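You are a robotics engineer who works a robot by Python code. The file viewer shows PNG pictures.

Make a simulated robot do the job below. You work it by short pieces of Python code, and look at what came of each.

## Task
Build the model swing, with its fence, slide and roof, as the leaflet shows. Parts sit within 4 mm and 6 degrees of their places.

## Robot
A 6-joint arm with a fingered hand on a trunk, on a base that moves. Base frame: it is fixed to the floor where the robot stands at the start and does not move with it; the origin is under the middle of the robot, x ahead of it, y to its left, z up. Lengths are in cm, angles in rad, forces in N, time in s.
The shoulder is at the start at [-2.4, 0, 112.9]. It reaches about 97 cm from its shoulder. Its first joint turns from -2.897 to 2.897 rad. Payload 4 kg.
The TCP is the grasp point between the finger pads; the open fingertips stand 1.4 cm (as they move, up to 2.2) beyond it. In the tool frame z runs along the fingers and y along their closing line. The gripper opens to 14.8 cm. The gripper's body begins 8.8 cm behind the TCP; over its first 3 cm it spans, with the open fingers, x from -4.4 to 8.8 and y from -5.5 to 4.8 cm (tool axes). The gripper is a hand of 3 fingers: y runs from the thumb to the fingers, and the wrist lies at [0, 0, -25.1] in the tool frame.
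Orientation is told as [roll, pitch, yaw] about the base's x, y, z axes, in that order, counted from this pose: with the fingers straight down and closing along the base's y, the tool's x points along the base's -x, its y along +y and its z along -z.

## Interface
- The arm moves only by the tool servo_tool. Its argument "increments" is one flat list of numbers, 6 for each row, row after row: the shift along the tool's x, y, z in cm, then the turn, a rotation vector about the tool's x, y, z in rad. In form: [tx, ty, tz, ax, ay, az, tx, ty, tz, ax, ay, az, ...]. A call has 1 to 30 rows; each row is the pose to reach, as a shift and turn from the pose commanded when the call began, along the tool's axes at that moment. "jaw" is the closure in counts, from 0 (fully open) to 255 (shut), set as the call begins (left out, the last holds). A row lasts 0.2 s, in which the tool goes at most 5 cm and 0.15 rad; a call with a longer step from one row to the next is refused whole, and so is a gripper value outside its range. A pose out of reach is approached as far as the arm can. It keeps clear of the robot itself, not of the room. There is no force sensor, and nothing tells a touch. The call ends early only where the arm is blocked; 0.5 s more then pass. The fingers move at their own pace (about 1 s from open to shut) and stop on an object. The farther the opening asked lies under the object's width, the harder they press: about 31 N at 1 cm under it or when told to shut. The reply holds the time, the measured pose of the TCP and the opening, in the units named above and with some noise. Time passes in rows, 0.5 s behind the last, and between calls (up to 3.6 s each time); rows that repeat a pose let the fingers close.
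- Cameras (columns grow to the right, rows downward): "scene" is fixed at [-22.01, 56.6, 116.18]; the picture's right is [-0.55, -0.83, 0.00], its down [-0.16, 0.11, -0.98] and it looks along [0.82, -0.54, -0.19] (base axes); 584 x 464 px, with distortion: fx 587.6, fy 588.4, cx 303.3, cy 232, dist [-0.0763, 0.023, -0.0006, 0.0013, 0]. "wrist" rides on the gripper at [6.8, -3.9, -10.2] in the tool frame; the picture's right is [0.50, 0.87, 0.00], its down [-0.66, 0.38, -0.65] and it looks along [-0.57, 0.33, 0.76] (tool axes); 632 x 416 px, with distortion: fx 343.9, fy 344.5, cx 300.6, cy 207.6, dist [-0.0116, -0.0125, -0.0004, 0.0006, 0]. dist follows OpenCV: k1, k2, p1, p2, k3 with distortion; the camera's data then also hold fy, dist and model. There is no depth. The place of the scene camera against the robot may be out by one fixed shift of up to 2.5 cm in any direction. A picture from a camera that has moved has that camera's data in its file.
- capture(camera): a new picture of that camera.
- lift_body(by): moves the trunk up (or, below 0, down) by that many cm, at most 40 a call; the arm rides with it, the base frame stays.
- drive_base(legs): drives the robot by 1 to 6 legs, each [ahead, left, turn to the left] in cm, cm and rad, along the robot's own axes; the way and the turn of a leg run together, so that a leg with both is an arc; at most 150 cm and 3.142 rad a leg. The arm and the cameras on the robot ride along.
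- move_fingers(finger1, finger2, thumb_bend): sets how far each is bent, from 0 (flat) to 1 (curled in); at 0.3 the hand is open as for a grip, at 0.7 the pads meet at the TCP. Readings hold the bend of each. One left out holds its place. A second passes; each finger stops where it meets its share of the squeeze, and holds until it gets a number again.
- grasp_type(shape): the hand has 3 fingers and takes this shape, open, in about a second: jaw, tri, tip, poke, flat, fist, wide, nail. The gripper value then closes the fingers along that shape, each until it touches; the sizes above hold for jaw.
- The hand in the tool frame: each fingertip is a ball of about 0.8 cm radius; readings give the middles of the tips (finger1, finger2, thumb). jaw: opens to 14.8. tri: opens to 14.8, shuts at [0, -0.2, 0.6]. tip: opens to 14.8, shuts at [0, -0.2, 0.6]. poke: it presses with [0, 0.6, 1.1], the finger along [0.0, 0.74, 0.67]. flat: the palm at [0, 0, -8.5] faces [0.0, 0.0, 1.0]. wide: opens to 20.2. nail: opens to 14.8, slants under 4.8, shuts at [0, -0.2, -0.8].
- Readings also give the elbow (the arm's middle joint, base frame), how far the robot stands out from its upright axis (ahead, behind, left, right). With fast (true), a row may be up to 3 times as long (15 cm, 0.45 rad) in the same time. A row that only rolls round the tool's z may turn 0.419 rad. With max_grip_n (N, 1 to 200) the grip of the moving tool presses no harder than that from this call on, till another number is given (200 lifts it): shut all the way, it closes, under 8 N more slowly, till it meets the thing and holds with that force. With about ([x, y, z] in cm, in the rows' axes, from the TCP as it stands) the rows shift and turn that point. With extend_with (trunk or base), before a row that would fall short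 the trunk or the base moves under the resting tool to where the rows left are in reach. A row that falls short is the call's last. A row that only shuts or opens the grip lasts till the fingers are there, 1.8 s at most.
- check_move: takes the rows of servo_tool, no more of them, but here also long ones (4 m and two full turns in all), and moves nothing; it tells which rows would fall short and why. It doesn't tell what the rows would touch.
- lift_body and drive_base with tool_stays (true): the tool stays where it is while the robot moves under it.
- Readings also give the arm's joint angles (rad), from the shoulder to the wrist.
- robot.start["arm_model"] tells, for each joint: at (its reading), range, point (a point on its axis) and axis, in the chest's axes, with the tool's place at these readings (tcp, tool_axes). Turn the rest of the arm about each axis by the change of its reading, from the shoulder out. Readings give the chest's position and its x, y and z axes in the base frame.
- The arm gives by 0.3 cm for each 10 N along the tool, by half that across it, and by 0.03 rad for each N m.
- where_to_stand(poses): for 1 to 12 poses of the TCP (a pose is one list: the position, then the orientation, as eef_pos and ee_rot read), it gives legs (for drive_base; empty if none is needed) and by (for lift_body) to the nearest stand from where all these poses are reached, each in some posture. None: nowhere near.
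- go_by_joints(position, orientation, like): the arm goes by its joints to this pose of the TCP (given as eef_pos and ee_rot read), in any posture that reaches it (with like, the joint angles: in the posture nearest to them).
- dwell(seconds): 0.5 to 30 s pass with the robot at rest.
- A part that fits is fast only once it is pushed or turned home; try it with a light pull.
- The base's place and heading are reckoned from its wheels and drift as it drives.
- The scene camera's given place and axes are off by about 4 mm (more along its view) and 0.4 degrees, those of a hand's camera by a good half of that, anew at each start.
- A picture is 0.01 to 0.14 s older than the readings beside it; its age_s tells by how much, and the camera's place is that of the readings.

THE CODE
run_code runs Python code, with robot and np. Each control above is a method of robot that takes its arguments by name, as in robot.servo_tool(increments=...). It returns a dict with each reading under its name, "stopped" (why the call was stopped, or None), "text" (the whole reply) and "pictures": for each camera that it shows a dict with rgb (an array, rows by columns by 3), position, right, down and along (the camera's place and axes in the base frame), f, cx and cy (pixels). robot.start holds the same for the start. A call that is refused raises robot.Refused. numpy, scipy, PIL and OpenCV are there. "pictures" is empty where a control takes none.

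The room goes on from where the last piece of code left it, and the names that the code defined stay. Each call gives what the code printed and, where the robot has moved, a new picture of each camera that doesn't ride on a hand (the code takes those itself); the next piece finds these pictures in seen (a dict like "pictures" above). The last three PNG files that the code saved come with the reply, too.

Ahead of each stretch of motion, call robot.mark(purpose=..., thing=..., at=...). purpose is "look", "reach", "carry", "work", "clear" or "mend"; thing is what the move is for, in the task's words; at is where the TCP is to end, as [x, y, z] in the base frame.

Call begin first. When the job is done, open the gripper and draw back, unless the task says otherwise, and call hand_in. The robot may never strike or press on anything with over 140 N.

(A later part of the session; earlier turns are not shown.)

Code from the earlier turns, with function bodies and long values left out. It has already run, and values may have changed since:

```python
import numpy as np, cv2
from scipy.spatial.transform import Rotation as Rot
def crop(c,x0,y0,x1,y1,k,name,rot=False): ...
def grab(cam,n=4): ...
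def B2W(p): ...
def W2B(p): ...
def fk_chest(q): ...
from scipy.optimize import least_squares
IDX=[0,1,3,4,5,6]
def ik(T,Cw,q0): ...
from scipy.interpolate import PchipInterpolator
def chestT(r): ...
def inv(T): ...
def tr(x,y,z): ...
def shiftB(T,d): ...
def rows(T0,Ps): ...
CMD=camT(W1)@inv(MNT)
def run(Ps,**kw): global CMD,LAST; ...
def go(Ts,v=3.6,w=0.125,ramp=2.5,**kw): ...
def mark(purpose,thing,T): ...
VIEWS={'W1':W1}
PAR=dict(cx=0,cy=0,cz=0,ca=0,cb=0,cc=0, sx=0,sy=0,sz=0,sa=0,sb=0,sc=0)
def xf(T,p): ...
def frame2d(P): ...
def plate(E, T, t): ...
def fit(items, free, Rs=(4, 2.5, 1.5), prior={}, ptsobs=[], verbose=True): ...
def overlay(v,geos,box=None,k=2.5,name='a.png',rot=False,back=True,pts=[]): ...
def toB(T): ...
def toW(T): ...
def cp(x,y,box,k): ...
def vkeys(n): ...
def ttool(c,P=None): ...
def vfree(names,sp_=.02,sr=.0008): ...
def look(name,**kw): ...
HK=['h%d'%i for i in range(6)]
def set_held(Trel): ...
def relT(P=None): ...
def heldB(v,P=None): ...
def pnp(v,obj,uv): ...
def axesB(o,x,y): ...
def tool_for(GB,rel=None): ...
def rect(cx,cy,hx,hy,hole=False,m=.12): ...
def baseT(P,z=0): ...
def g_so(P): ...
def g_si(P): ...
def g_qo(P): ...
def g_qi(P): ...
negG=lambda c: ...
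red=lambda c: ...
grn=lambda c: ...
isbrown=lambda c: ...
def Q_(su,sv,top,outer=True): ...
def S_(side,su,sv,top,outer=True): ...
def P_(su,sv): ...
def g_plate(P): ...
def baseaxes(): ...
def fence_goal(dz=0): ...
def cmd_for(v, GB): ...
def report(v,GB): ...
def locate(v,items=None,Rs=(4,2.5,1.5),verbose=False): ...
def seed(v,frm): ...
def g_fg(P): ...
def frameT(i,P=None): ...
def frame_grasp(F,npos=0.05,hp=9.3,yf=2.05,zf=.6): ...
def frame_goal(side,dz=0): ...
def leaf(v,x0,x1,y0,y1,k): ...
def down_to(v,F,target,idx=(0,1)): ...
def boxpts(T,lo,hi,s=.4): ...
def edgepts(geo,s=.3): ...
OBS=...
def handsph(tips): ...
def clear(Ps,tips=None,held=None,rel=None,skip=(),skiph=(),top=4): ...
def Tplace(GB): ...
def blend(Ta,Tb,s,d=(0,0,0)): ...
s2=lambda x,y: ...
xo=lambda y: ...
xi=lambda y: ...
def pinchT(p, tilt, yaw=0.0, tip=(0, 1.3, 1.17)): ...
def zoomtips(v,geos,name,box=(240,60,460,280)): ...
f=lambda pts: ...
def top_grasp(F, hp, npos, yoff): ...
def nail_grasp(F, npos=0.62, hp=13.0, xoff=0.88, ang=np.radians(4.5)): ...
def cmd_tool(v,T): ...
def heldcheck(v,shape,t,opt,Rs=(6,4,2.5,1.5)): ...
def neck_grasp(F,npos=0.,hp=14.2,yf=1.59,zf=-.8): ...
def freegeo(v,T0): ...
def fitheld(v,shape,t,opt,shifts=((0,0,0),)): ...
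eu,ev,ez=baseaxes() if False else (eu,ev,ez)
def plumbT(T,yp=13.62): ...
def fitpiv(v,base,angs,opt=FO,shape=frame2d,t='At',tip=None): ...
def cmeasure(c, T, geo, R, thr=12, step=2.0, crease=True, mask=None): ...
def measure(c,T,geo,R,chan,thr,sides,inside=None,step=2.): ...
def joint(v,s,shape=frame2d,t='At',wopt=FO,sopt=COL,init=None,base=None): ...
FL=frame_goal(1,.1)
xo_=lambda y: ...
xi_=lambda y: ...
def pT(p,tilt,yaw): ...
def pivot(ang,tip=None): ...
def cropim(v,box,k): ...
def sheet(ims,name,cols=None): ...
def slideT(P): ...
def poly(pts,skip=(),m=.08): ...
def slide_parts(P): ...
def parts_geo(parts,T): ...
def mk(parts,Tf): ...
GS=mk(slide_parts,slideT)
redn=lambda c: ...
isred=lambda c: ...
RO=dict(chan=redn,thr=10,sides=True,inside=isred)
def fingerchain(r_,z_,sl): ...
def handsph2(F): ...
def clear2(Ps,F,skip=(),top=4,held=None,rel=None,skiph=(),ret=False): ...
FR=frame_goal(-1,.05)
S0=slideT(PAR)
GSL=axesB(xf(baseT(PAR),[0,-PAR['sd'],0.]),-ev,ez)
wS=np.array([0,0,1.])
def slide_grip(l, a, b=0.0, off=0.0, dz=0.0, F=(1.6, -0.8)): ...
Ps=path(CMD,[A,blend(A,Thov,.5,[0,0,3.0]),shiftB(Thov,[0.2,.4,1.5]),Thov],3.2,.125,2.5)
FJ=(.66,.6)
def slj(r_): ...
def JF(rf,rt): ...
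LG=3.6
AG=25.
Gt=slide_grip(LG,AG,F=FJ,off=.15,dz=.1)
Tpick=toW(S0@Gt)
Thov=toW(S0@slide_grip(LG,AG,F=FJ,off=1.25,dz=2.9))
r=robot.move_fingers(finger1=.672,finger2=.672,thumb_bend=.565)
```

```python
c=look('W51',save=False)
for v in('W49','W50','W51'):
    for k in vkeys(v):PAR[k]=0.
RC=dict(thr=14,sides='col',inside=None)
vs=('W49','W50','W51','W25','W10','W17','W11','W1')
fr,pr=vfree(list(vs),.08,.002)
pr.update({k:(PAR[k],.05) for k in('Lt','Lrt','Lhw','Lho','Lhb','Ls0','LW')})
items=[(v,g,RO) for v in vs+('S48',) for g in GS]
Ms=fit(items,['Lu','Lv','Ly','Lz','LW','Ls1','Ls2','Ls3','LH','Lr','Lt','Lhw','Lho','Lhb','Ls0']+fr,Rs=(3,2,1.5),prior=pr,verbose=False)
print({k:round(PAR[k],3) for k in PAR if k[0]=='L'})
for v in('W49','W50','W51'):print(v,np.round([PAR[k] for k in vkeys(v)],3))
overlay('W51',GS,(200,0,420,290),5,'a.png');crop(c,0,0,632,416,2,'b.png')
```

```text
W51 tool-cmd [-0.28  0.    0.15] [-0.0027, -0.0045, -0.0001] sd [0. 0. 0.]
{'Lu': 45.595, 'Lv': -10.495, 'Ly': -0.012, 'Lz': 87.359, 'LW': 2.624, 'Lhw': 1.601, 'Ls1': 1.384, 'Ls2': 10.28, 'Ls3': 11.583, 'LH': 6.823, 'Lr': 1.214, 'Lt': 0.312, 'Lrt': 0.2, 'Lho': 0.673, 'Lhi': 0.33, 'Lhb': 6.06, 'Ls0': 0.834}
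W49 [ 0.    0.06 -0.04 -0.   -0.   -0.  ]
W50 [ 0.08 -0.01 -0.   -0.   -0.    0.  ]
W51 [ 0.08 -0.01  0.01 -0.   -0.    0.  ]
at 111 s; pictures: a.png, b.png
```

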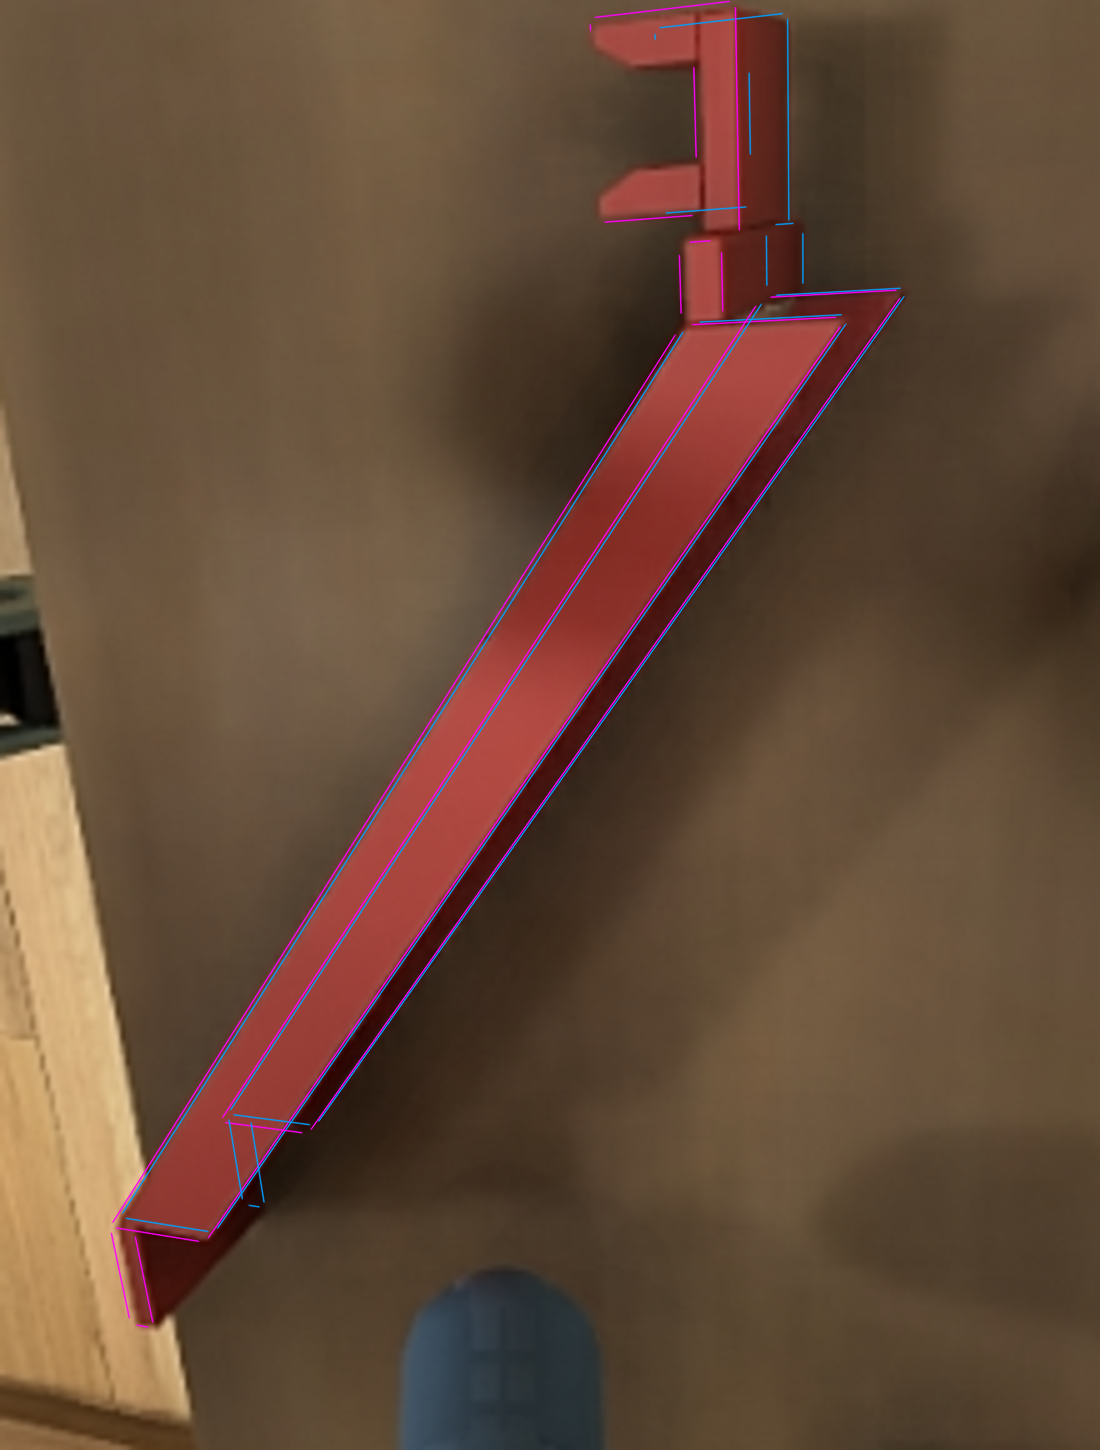

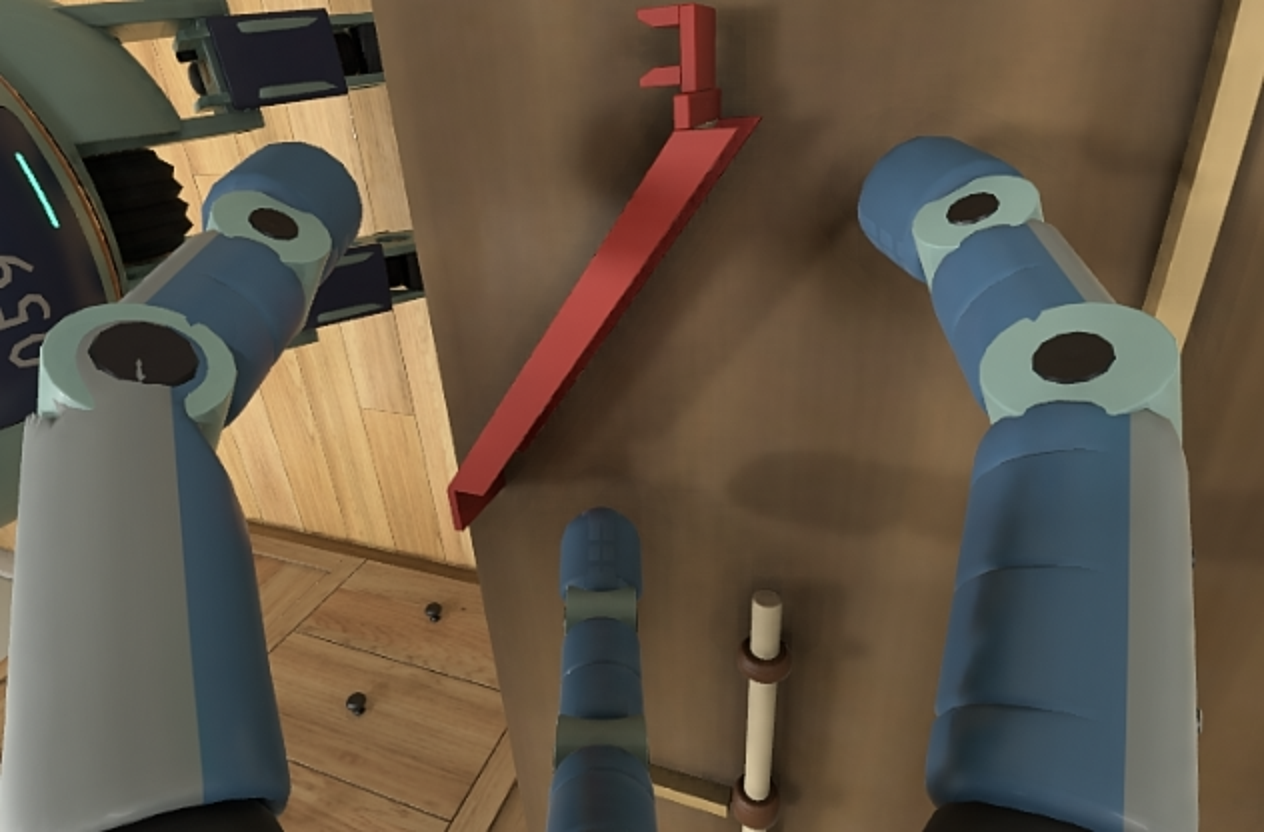

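```python
PAR.update(Lr=1.17,Lho=.64,Lhb=6.1,LH=6.85)
S0=slideT(PAR);al=np.arctan2(PAR['LH'],PAR['Ls2']-PAR['Ls1']);dS=np.array([-np.cos(al),np.sin(al),0]);nS=np.array([np.sin(al),np.cos(al),0]);top0=np.array([PAR['Ls1'],PAR['LH'],0])
SLIDEPTS=np.vstack([edgepts(plate(E,tr(0,0,z),t)) for E,z,t in slide_parts(PAR)]);OBS['slide']=xf(S0,SLIDEPTS)
def chute(pB,S=None):
    p=xf(inv(S0 if S is None else S),pB)-top0;return np.stack([-p@dS,p@nS,p@wS],-1)
T=cmd_tool('W51',toW(S0@slide_grip(LG,AG,F=FJ,off=1.25,dz=2.0)))
Ps=[blend(CMD,T,s) for s in (.03,.08,.16,.27,.42,.6,.78,.92,1.)]
r=run(Ps);print(r['fingertips'],r['bend'])
c=look('W52',save=False);seed('W52','W51');locate('W52',[('W52',g,RO) for g in GS])
print(chute(xf(toB(ttool(c)),r['fingertips'])).round(2));print(chute(xf(toB(c['tool']),r['fingertips'])).round(2))
zoomtips('W52',GS,'a.png',(200,0,460,290))
```

```text
t 112.8 stop None posB [ 51.63 -15.87  90.3 ] err [-0.2  -0.05 -0.02] rot [0.002, -0.004, 0.001] w 2.84 bend [0.66, 0.67, 0.56] q [0.112, 0.62, 0.0, 1.724, 0.274, 1.07, 0.37]
[[1.35, 0.66, 0.61], [-1.2, 0.69, 0.52], [0.0, -3.38, 0.55]] [0.66, 0.67, 0.56]
W52 tool-cmd [-0.11 -0.18  0.09] [0.0032, -0.0048, 0.0014] sd [0. 0. 0.]
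W52 delta [-0.0146, 0.1634, 0.0589, -0.0004, -0.0023, 0.0033] [73, 64, 12, 11, 49]
[[ 2.2   2.18  1.99]
 [ 4.75  2.24  2.07]
 [ 3.53 -1.45  3.78]]
[[ 2.16  2.06  2.12]
 [ 4.71  2.12  2.19]
 [ 3.51 -1.57  3.91]]
at 113 s; pictures: scene, a.png
```

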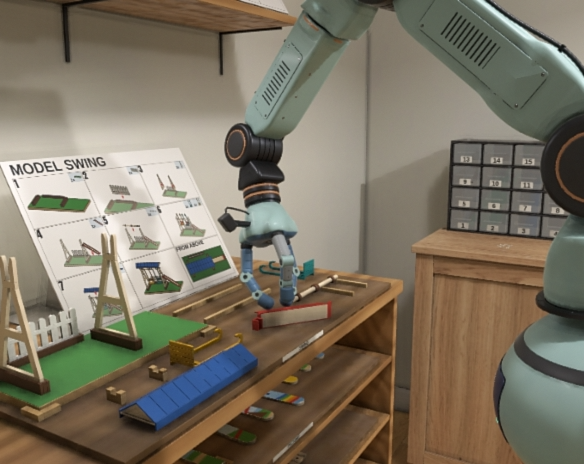

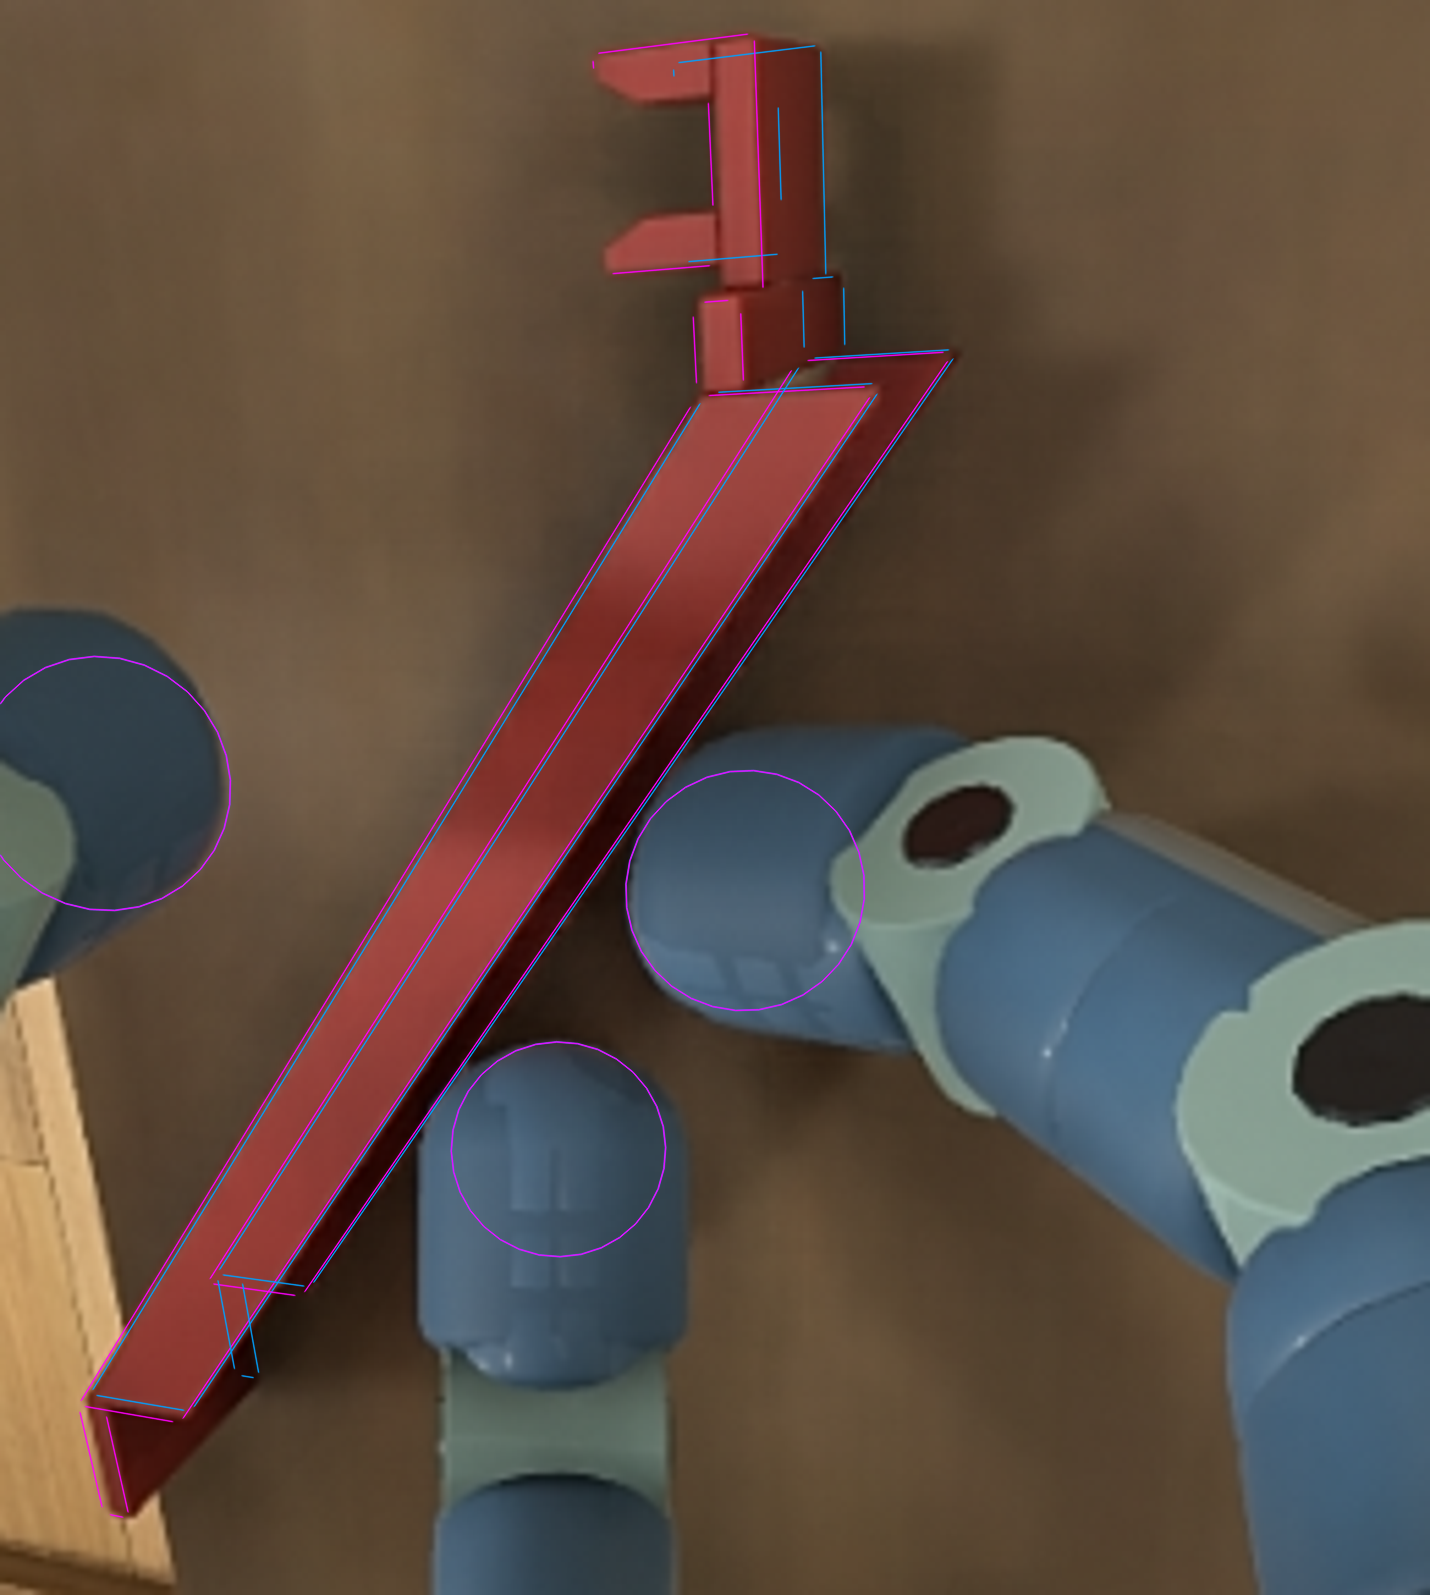

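```python
ch=chute(xf(toB(ttool(c)),r['fingertips']))[:2].mean(0)
def chv(dn,dw): return S0[:3,:3]@(dn*nS+dw*wS)
C0=CMD.copy()
WP=[shiftB(C0,chv(2.35-ch[1],1.2-ch[2])),shiftB(C0,chv(2.2-ch[1],.2-ch[2])),shiftB(C0,chv(1.4-ch[1],.05-ch[2]))]
r=go(WP,.55,.05,1.5)
c=look('W53',save=False);seed('W53','W52');locate('W53',[('W53',g,RO) for g in GS])
print(chute(xf(toB(ttool(c)),r['fingertips'])).round(2),r['fingertips'])
zoomtips('W53',GS,'a.png',(200,0,460,290))
```

```text
t 114.5 stop None posB [ 50.86 -15.28  88.33] err [-0.33  0.04 -0.01] rot [0.002, -0.004, 0.001] w 2.76 bend [0.67, 0.67, 0.56] q [0.103, 0.646, 0.0, 1.749, 0.286, 1.018, 0.361]
W53 tool-cmd [-0.11 -0.04  0.07] [0.0017, -0.0065, 0.0017] sd [0. 0. 0.]
W53 delta [0.014, 0.0126, 0.101, -0.0003, -0.0019, 0.0033] [83, 48, 12, 12, 58]
[[ 2.35  1.38  0.03]
 [ 4.71  1.41  0.07]
 [ 3.49 -2.28  1.77]] [[1.16, 0.67, 0.56], [-1.2, 0.69, 0.52], [0.0, -3.38, 0.55]]
at 115 s; pictures: scene, a.png
```

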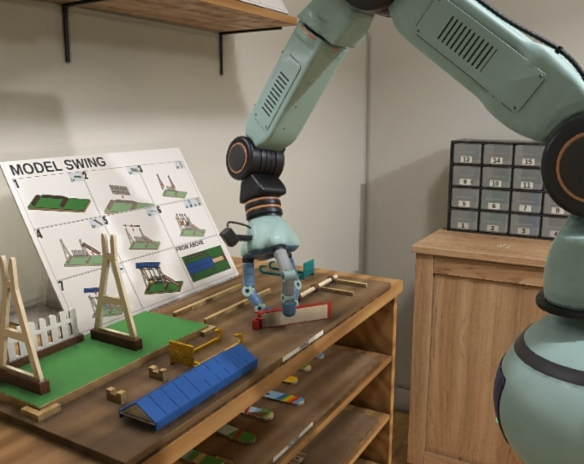

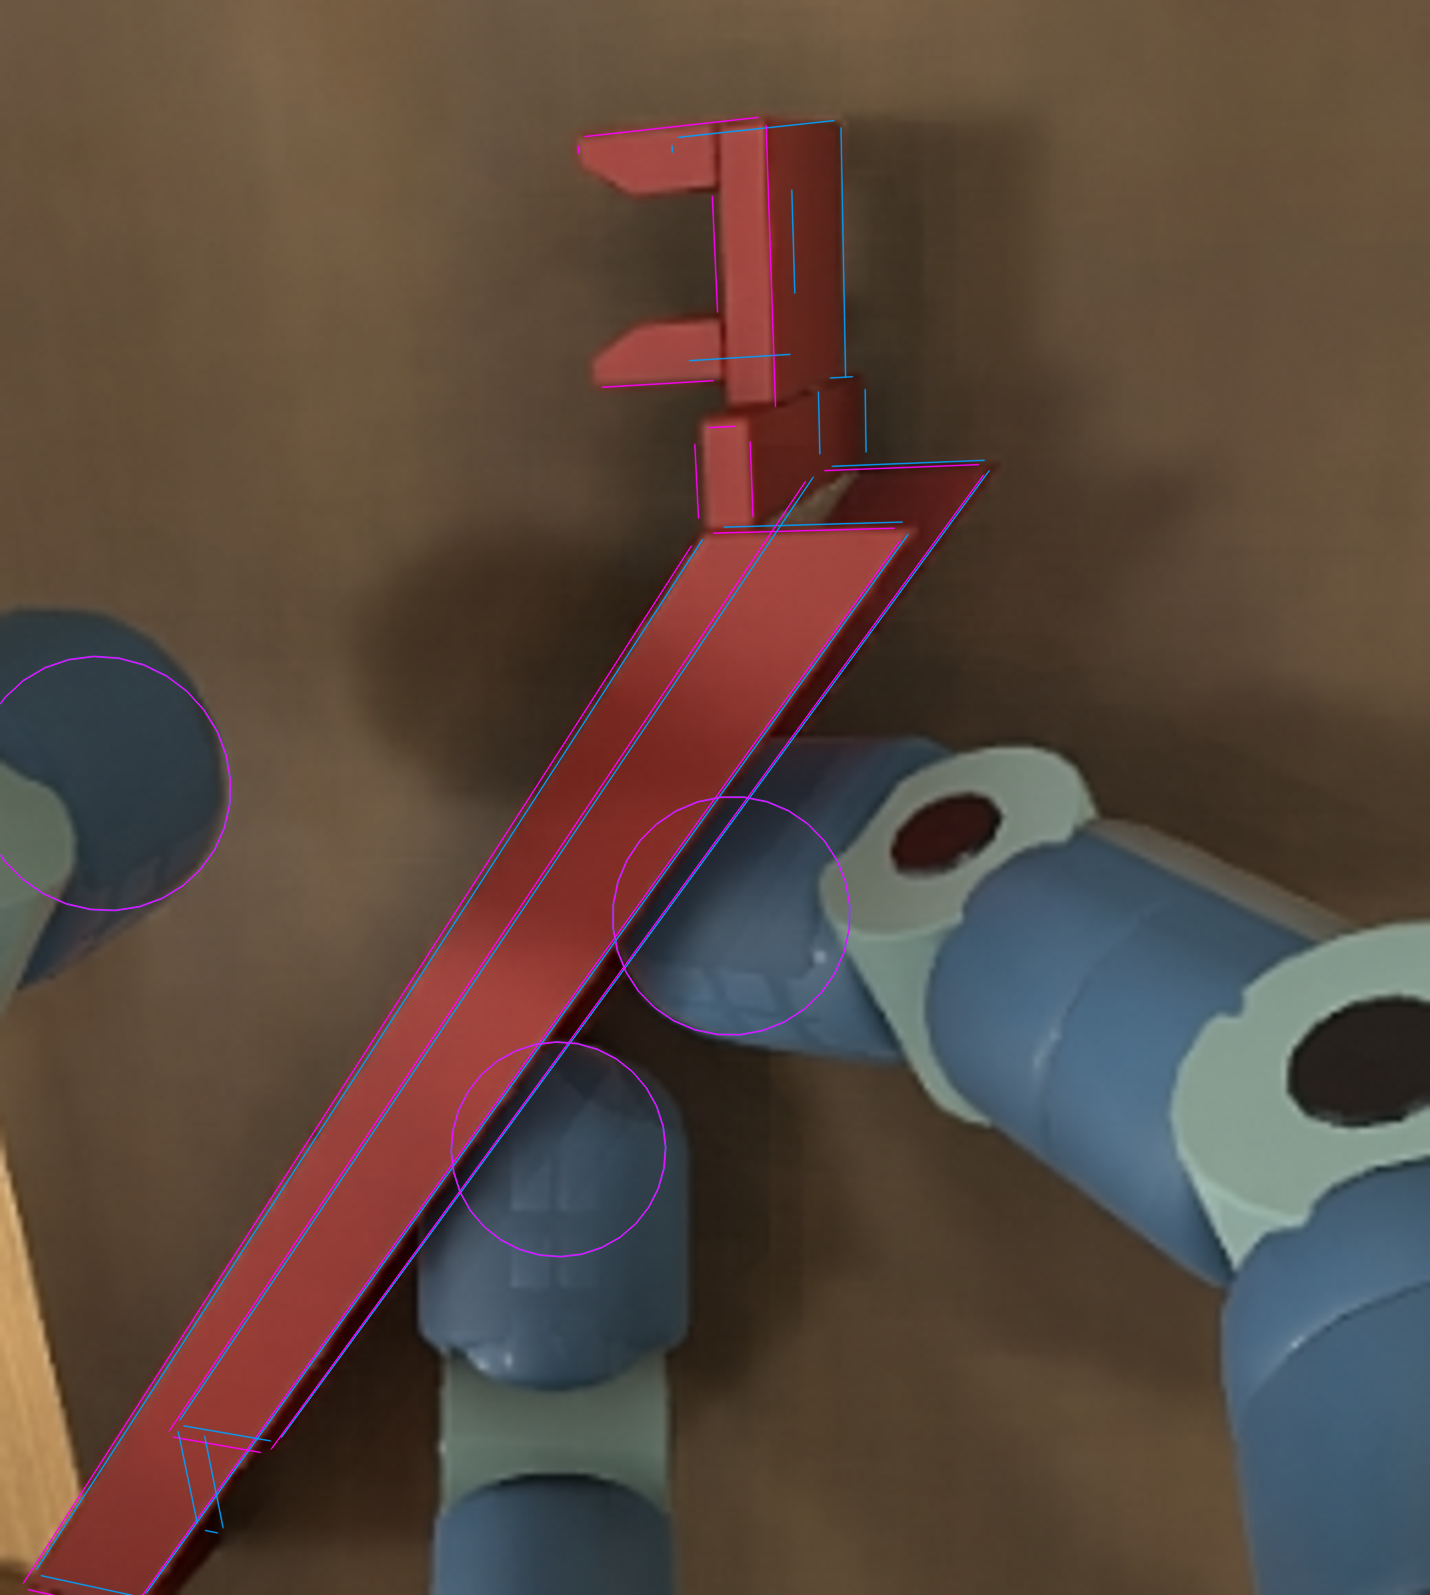

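```python
r=robot.move_fingers(thumb_bend=.76);LAST=r;print(r['fingertips'],r['bend'])
r=run([shiftB(CMD,[0,0,.05]),shiftB(CMD,[0,0,.1]),shiftB(CMD,[0,0,.15])]);print(r['fingertips'])
c=look('W54',save=False);seed('W54','W53')
set_held(inv(toB(ttool(c)))@S0)
def held_parts(v,parts): return mk(parts,lambda P:heldB(v,P))
GH=held_parts('W54',slide_parts);zoomtips('W54',GH,'a.png',(200,0,460,330))
```

```text
[[1.16, 0.67, 0.56], [-1.2, 0.69, 0.52], [-0.06, -1.81, 0.6]] [0.67, 0.67, 0.65]
t 116.9 stop None posB [ 50.95 -15.37  88.35] err [-0.25 -0.06 -0.14] rot [0.002, -0.004, 0.001] w 0.48 bend [0.66, 0.67, 0.69] q [0.103, 0.644, 0.0, 1.749, 0.284, 1.021, 0.361]
[[1.21, 0.79, 0.72], [-1.17, 0.83, 0.59], [0.0, -0.8, 0.57]]
W54 tool-cmd [-0.02 -0.08  0.1 ] [0.0024, -0.0055, 0.0043] sd [0. 0. 0.]
at 117 s; pictures: scene, a.png
```

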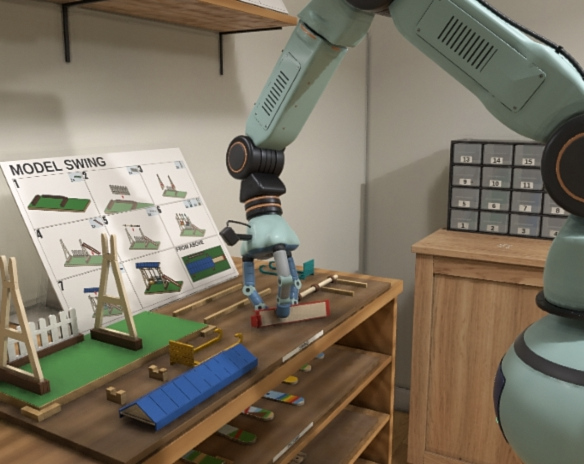

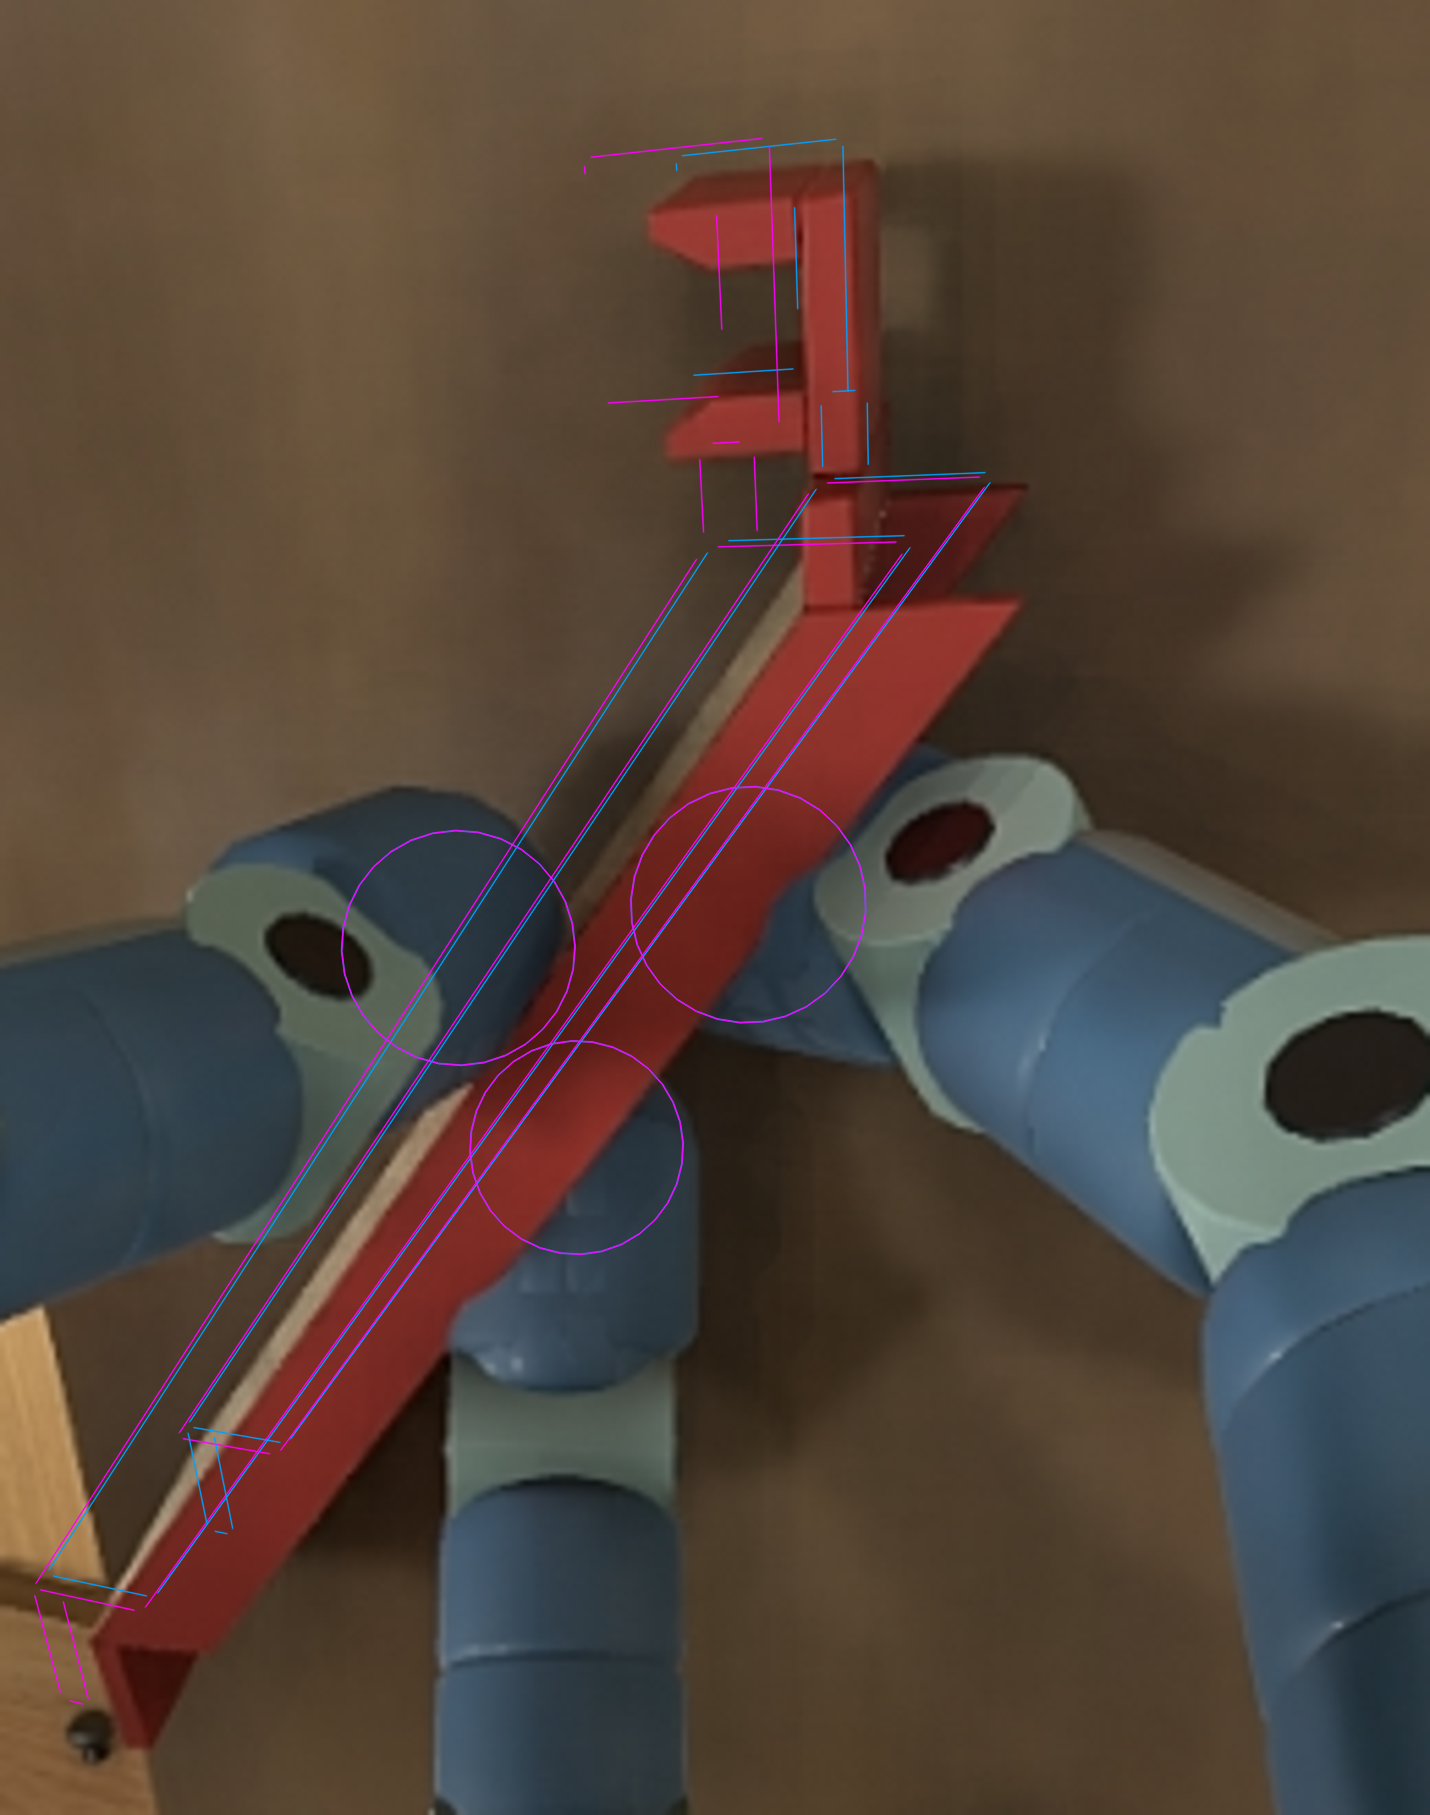

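```python
P=PAR;W_=P['LW']/2;hw=P['Lhw']/2
obj=[(P['Ls1'],P['LH'],W_),(P['Ls1'],P['LH']+P['Lr'],W_),(P['Ls2'],0,W_),(P['Ls2'],P['Lr'],W_),(P['Ls1'],P['LH']+P['Lr'],-W_+.1),(-P['Lho'],P['LH']+.3,hw),(-P['Lho'],P['Lhb'],hw),(P['Lho'],P['Lhb'],hw),(-P['Lho'],P['LH']+.3,-hw),(P['Ls3'],.3,W_)]
bx=(200,0,460,330);uv=[cp(*p,bx,5.5) for p in[(805,612),(1020,600),(95,1640),(212,1650),(1027,487),(853,193),(648,213),(668,460),(877,161),(155,1745)]]
set_held(pnp('W54',obj,uv))
def fitparts(v,parts,opt,Rs=(2.5,1.5,1.5),extra=[],free=[],prior={}):
    G=held_parts(v,parts);Ms=fit([(v,g,opt) for g in G]+extra,HK+free,Rs=Rs,prior=prior,verbose=False);set_held(relT());return G
def slide_state(v):
    R_=relT();zt=R_[:3,:3].T@np.array([0,0,-1.]);print('roll a %.1f lean b %.1f'%(np.degrees(np.arctan2(zt@nS,zt@wS)),np.degrees(np.arcsin(zt@dS))),'tips',chute(np.array(VIEWS[v]['r']['fingertips']),R_).round(2).tolist())
slide_state('W54');GH=fitparts('W54',slide_parts,RO);slide_state('W54');R54=relT().copy()
zoomtips('W54',GH,'a.png',(200,0,460,330))
print(xf(heldB('W54'),SLIDEPTS)[:,2].min())
T=Tplace(GSL);clear2([T],JF(1.45,.8),skip=('slide',),top=5)
```

```text
roll a 15.4 lean b -0.1 tips [[2.29, 0.93, 0.05], [4.67, 0.97, 0.17], [3.48, -0.58, 0.62]]
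roll a 14.7 lean b 0.2 tips [[2.31, 0.94, -0.08], [4.69, 0.98, 0.05], [3.5, -0.58, 0.48]]
86.09236814311983
   hand-sockR (1.08, 0, [-0.0, -4.2, -3.5])
   hand-plate (1.1, 0, [-0.0, -4.6, -4.1])
   hand-frameR (1.38, 0, [-0.0, -3.8, -3.0])
   hand-roof (1.52, 0, [-1.6, -2.8, -12.0])
   hand-board (2.32, 0, [-0.0, -4.6, -4.1])
at 117 s; pictures: a.png
```

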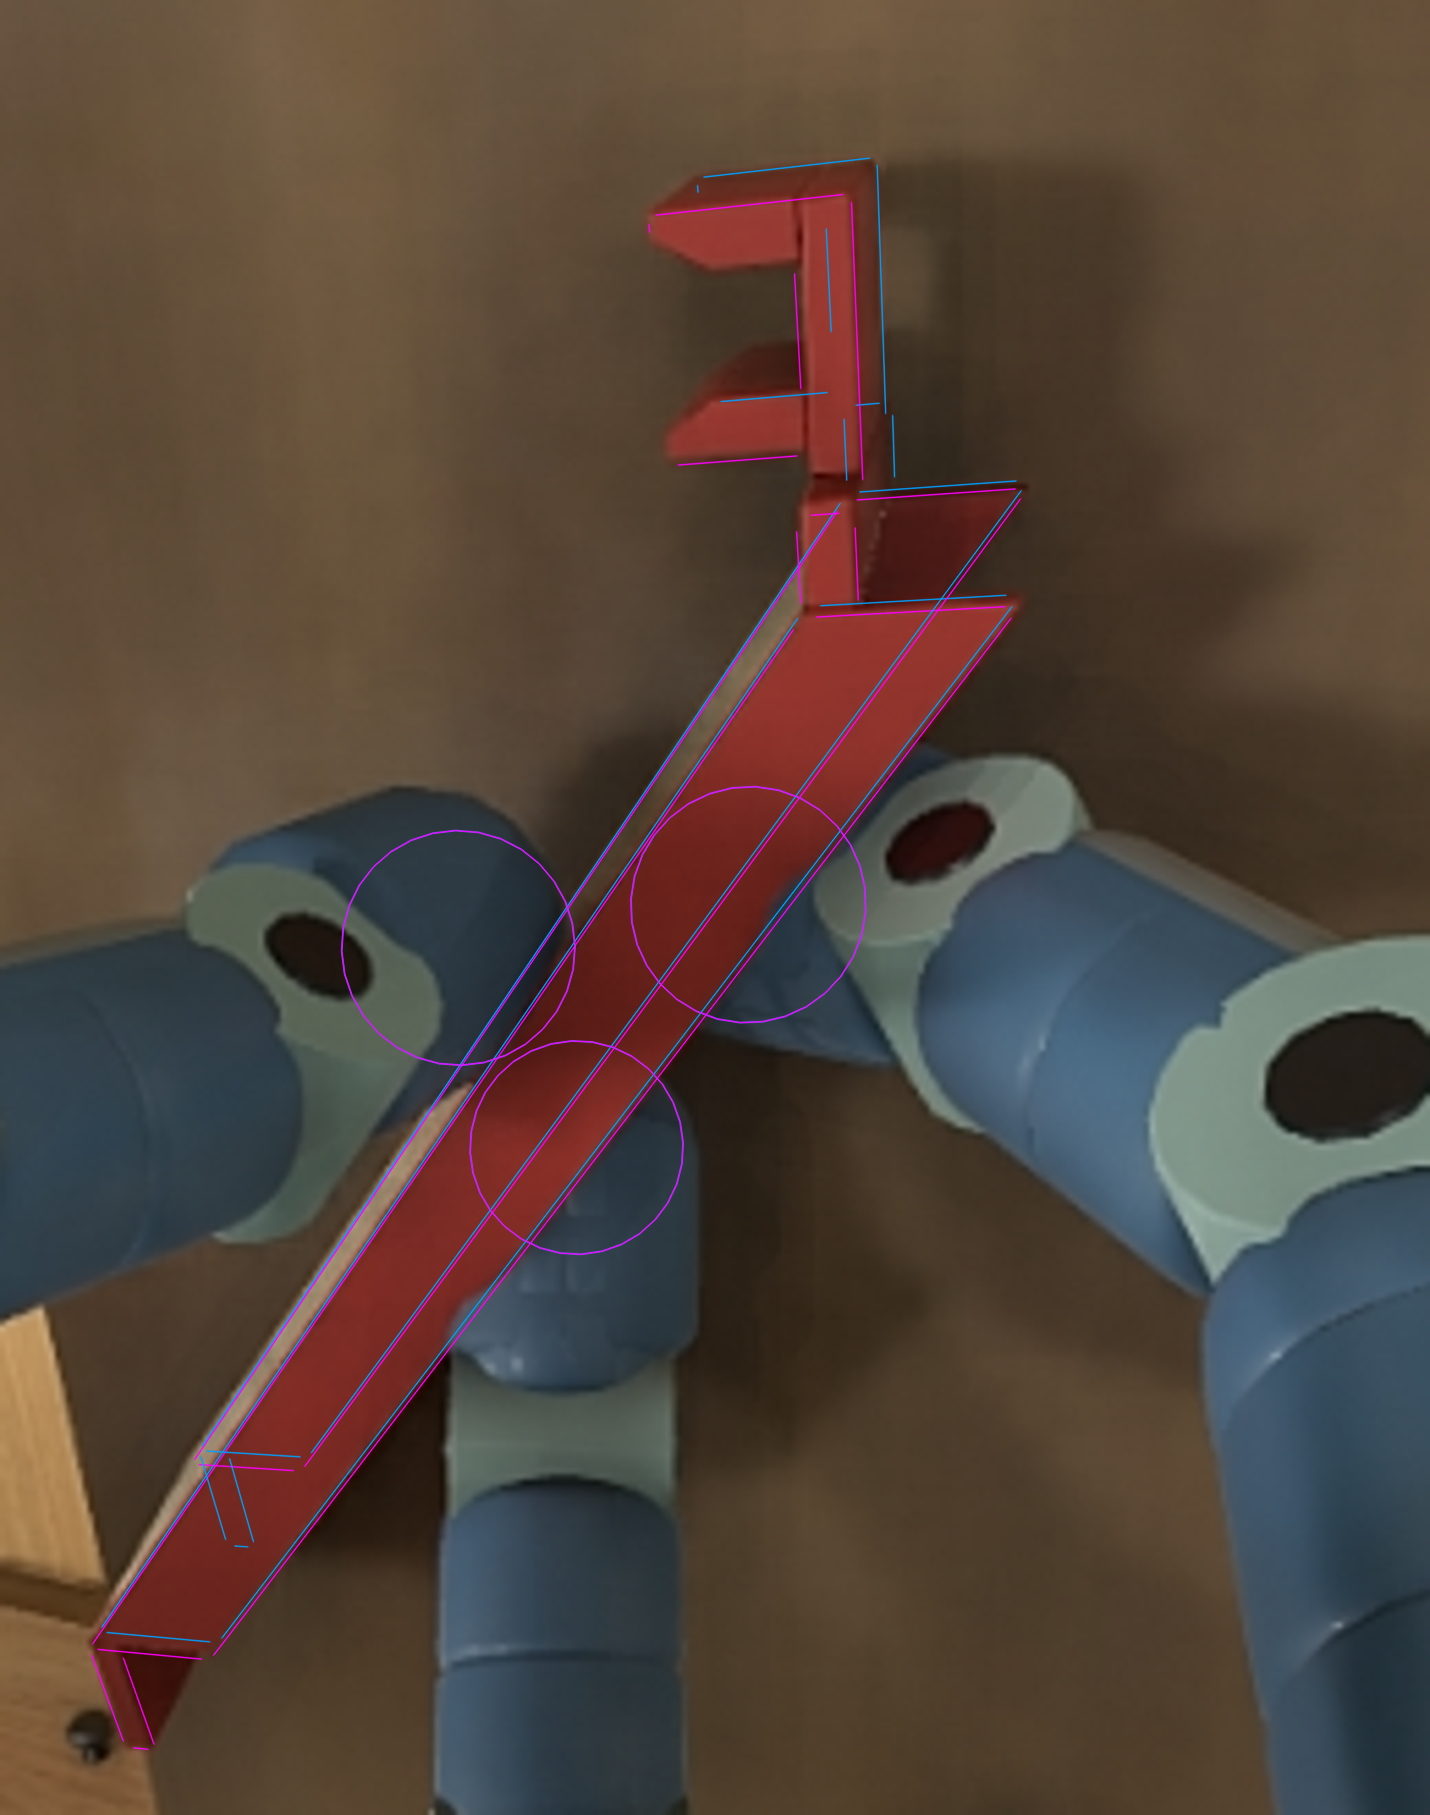

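```python
OBS.pop('slide',None)
Cw=chestT(LAST);q0=np.array(LAST['joint angles'])
def FK(q): return Cw@fk_chest(q)[0]
print((inv(CMD)@FK(q0)).round(3))
Tpre=Tplace(axesB(GSL[:3,3]+[0,0,1.15]-2.2*ev,-ev,ez))
qa,e=ik(shiftB(CMD,[0,0,4.5]),Cw,q0);qb,e2=ik(Tpre,Cw,[-.26,.7,0,2.2,-.09,-1.03,.72]);print(qa.round(2),e,qb.round(2),e2)
for s in np.linspace(0,1,11):
    T=FK(qa*(1-s)+qb*s);pts=xf(toB(T)@relT(),SLIDEPTS);print(round(s,1),toB(T)[:3,3].round(1),'slide zmin %.1f'%pts[:,2].min(),'hook',xf(toB(T)@relT(),[0,6.8,0]).round(1))
```

```text
[[ 1.   -0.   -0.01 -0.31]
 [ 0.    1.   -0.   -0.13]
 [ 0.01  0.    1.    0.06]
 [ 0.    0.    0.    1.  ]]
[0.1  0.56 0.   1.74 0.27 1.1  0.39] 1.4306513207755712e-14 [-0.33  0.78  0.    2.26  0.2  -1.4   0.65] 1.815703577520759e-14
0.0 [ 51.2 -15.3  93. ] slide zmin 90.7 hook [ 52.9 -10.9  92.5]
0.1 [ 53.9 -14.6  89.1] slide zmin 86.5 hook [ 55.8 -10.2  88.5]
0.2 [ 56.6 -13.9  86.1] slide zmin 83.2 hook [58.6 -9.5 85.6]
0.3 [ 59.2 -13.   84.1] slide zmin 80.7 hook [61.3 -8.7 83.7]
0.4 [ 61.5 -12.   83. ] slide zmin 79.2 hook [63.8 -7.7 82.8]
0.5 [ 63.6 -10.7  82.8] slide zmin 78.6 hook [65.8 -6.4 82.8]
0.6 [65.2 -9.2 83.4] slide zmin 78.9 hook [67.3 -4.9 83.8]
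0.7 [66.2 -7.5 84.9] slide zmin 80.2 hook [68.1 -3.1 85.7]
0.8 [66.5 -5.5 87.2] slide zmin 82.2 hook [68.2 -1.2 88.3]
0.9 [66.  -3.5 90. ] slide zmin 85.0 hook [67.3  0.9 91.5]
1.0 [64.6 -1.4 93.3] slide zmin 88.3 hook [65.6  2.9 95.1]
at 117 s; pictures: none, as the robot has not moved
```

```python
def wristpath(qa,qb,Pw,n=200,ease=None):
    # wrist joints go evenly from qa to qb, the TCP follows the points Pw (world)
    Pw=np.array(Pw);d=np.r_[0,np.cumsum(np.linalg.norm(np.diff(Pw[:,1:],axis=0),axis=1))];f=PchipInterpolator(Pw[:,0],Pw[:,1:]);q=qa.copy();out=[];Qs=[]
    for s in np.linspace(0,1,n):
        w=s if ease is None else ease(s);q[4:]=qa[4:]*(1-w)+qb[4:]*w;p=f(s)
        def fn(x): q[[0,1,3]]=x;return FK(q)[:3,3]-p
        x=least_squares(fn,q[[0,1,3]].copy()).x;q[[0,1,3]]=x;out.append(FK(q));Qs.append(q.copy())
    return out,np.array(Qs)
def resample(Ts,v=3.2,w=.11,ramp=2.5,Qs=None,wq=.16):
    dd=np.array([max(np.linalg.norm(b[:3,3]-a[:3,3])/v,Rot.from_matrix(a[:3,:3].T@b[:3,:3]).magnitude()/w) for a,b in zip(Ts[:-1],Ts[1:])])+1e-9
    if Qs is not None: dd=np.maximum(dd,np.abs(np.diff(Qs,axis=0)).max(1)/wq)
    L=np.r_[0,np.cumsum(dd)];n=int(np.ceil(L[-1]+ramp));t=np.arange(n)+.5;vel=np.minimum(1,np.minimum(t,n-t)/ramp);c=np.cumsum(vel);c=c/c[-1]*L[-1];idx=np.interp(c,L,np.arange(len(Ts)))
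    return [blend(Ts[int(min(i,len(Ts)-2))],Ts[int(min(i,len(Ts)-2))+1],i-int(min(i,len(Ts)-2))) for i in idx],idx
qa,e=ik(CMD,Cw,q0)
Pw=[[0,*CMD[:3,3]],[.12,*B2W([51.4,-15.3,92.5])],[.3,*B2W([54,-14,95.2])],[.65,*B2W([60.5,-8.5,95.6])],[.88,*B2W([63.8,-3.5,94.1])],[1,*Tpre[:3,3]]]
ease=PchipInterpolator([0,.08,.2,.85,1],[0,.01,.1,.93,1])
Ts,Qs=wristpath(qa,qb,Pw,ease=ease);Ps,idx=resample(Ts,2.2,.10,2.5,Qs);print(len(Ps))
clear2(Ps,JF(1.45,.8),held=SLIDEPTS,top=8)
Qi=np.array([Qs[int(round(i))] for i in idx]);print(Qi[:,IDX].round(2))
print(robot.check_move(increments=rows(CMD,Ps[:30]))['text'])
```

```text
22
   part-board (0.63, 0)
   part-plate (1.16, 21)
   hand-board (1.23, 0, [-1.3, 0.7, 0.6])
   part-frameR (1.36, 21)
   part-yellow (2.13, 0)
   hand-plate (2.25, 21, [-0.0, -4.6, -4.1])
   hand-roof (2.52, 21, [-1.6, -2.8, -12.0])
   hand-yellow (2.85, 21, [-2.9, -1.7, -10.0])
[[ 0.1   0.63  1.75  0.29  1.02  0.36]
 [ 0.1   0.6   1.77  0.29  1.01  0.36]
 [ 0.1   0.52  1.82  0.29  0.97  0.37]
 [ 0.08  0.45  1.89  0.28  0.88  0.38]
 [ 0.07  0.4   1.94  0.28  0.78  0.39]
 [ 0.04  0.35  2.    0.28  0.67  0.4 ]
 [ 0.02  0.31  2.05  0.27  0.56  0.41]
 [-0.01  0.29  2.1   0.27  0.43  0.43]
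 [-0.03  0.27  2.16  0.26  0.3   0.45]
 [-0.06  0.26  2.21  0.26  0.16  0.46]
 [-0.09  0.26  2.25  0.25  0.01  0.48]
 [-0.11  0.27  2.29  0.25 -0.12  0.49]
 [-0.15  0.29  2.33  0.24 -0.29  0.51]
 [-0.17  0.32  2.36  0.23 -0.44  0.53]
 [-0.19  0.36  2.38  0.23 -0.58  0.55]
 [-0.22  0.41  2.39  0.22 -0.73  0.57]
 [-0.24  0.47  2.39  0.22 -0.89  0.59]
 [-0.27  0.54  2.38  0.21 -1.04  0.6 ]
 [-0.29  0.63  2.35  0.21 -1.19  0.62]
 [-0.31  0.72  2.3   0.2  -1.32  0.64]
 [-0.33  0.77  2.27  0.2  -1.38  0.64]
 [-0.33  0.78  2.26  0.2  -1.4   0.65]]
every row is in reach
fingertips at the last pose, as now bent (base frame): [[58.0, 29.9, 94.5], [58.8, 28.1, 93.0], [57.6, 29.7, 92.6]]
at 117 s; pictures: scene
```

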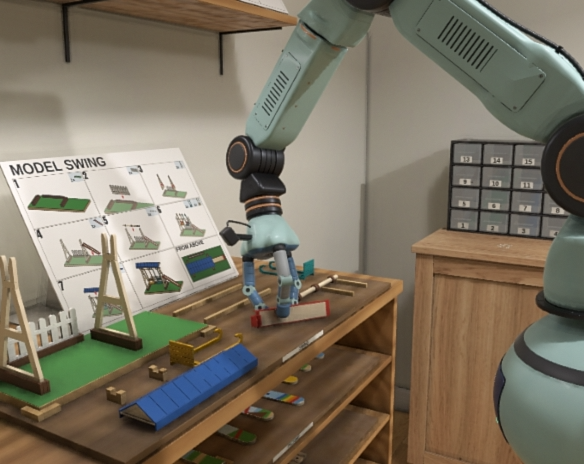

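```python
mark('carry','slide',Tplace(GSL))
r=run(Ps);print(r['fingertips'])
c=look('W55',save='c.png')
for k in vkeys('W55'):PAR[k]=0.
sc=grab('scene',5);sc['name']='S55';VIEWS['S55']=sc
g_FR=lambda P:plate(frame2d(P),FR,P['At'])
g_FL=lambda P:plate(frame2d(P),FL,P['At'])
GH=held_parts('W55',slide_parts)
overlay('W55',GH+[g_FR,g_so],(200,0,460,330),4.5,'a.png');overlay('S55',GH+[g_FR],(80,260,220,360),9,'b.png')
```

```text
t 121.6 stop None posB [64.29 -1.36 93.19] err [-0.35  0.06 -0.13] rot [-0.001, -0.001, 0.002] w 0.45 bend [0.66, 0.67, 0.7] q [-0.335, 0.784, 0.0, 2.271, 0.199, -1.407, 0.649]
[[1.15, 0.69, 0.77], [-1.16, 0.7, 0.59], [0.0, -0.8, 0.57]]
W55 tool-cmd [-0.18 -0.29 -0.13] [0.0005, -0.0023, 0.0013] sd [0. 0. 0.]
at 122 s; pictures: scene, c.png, a.png, b.png
```

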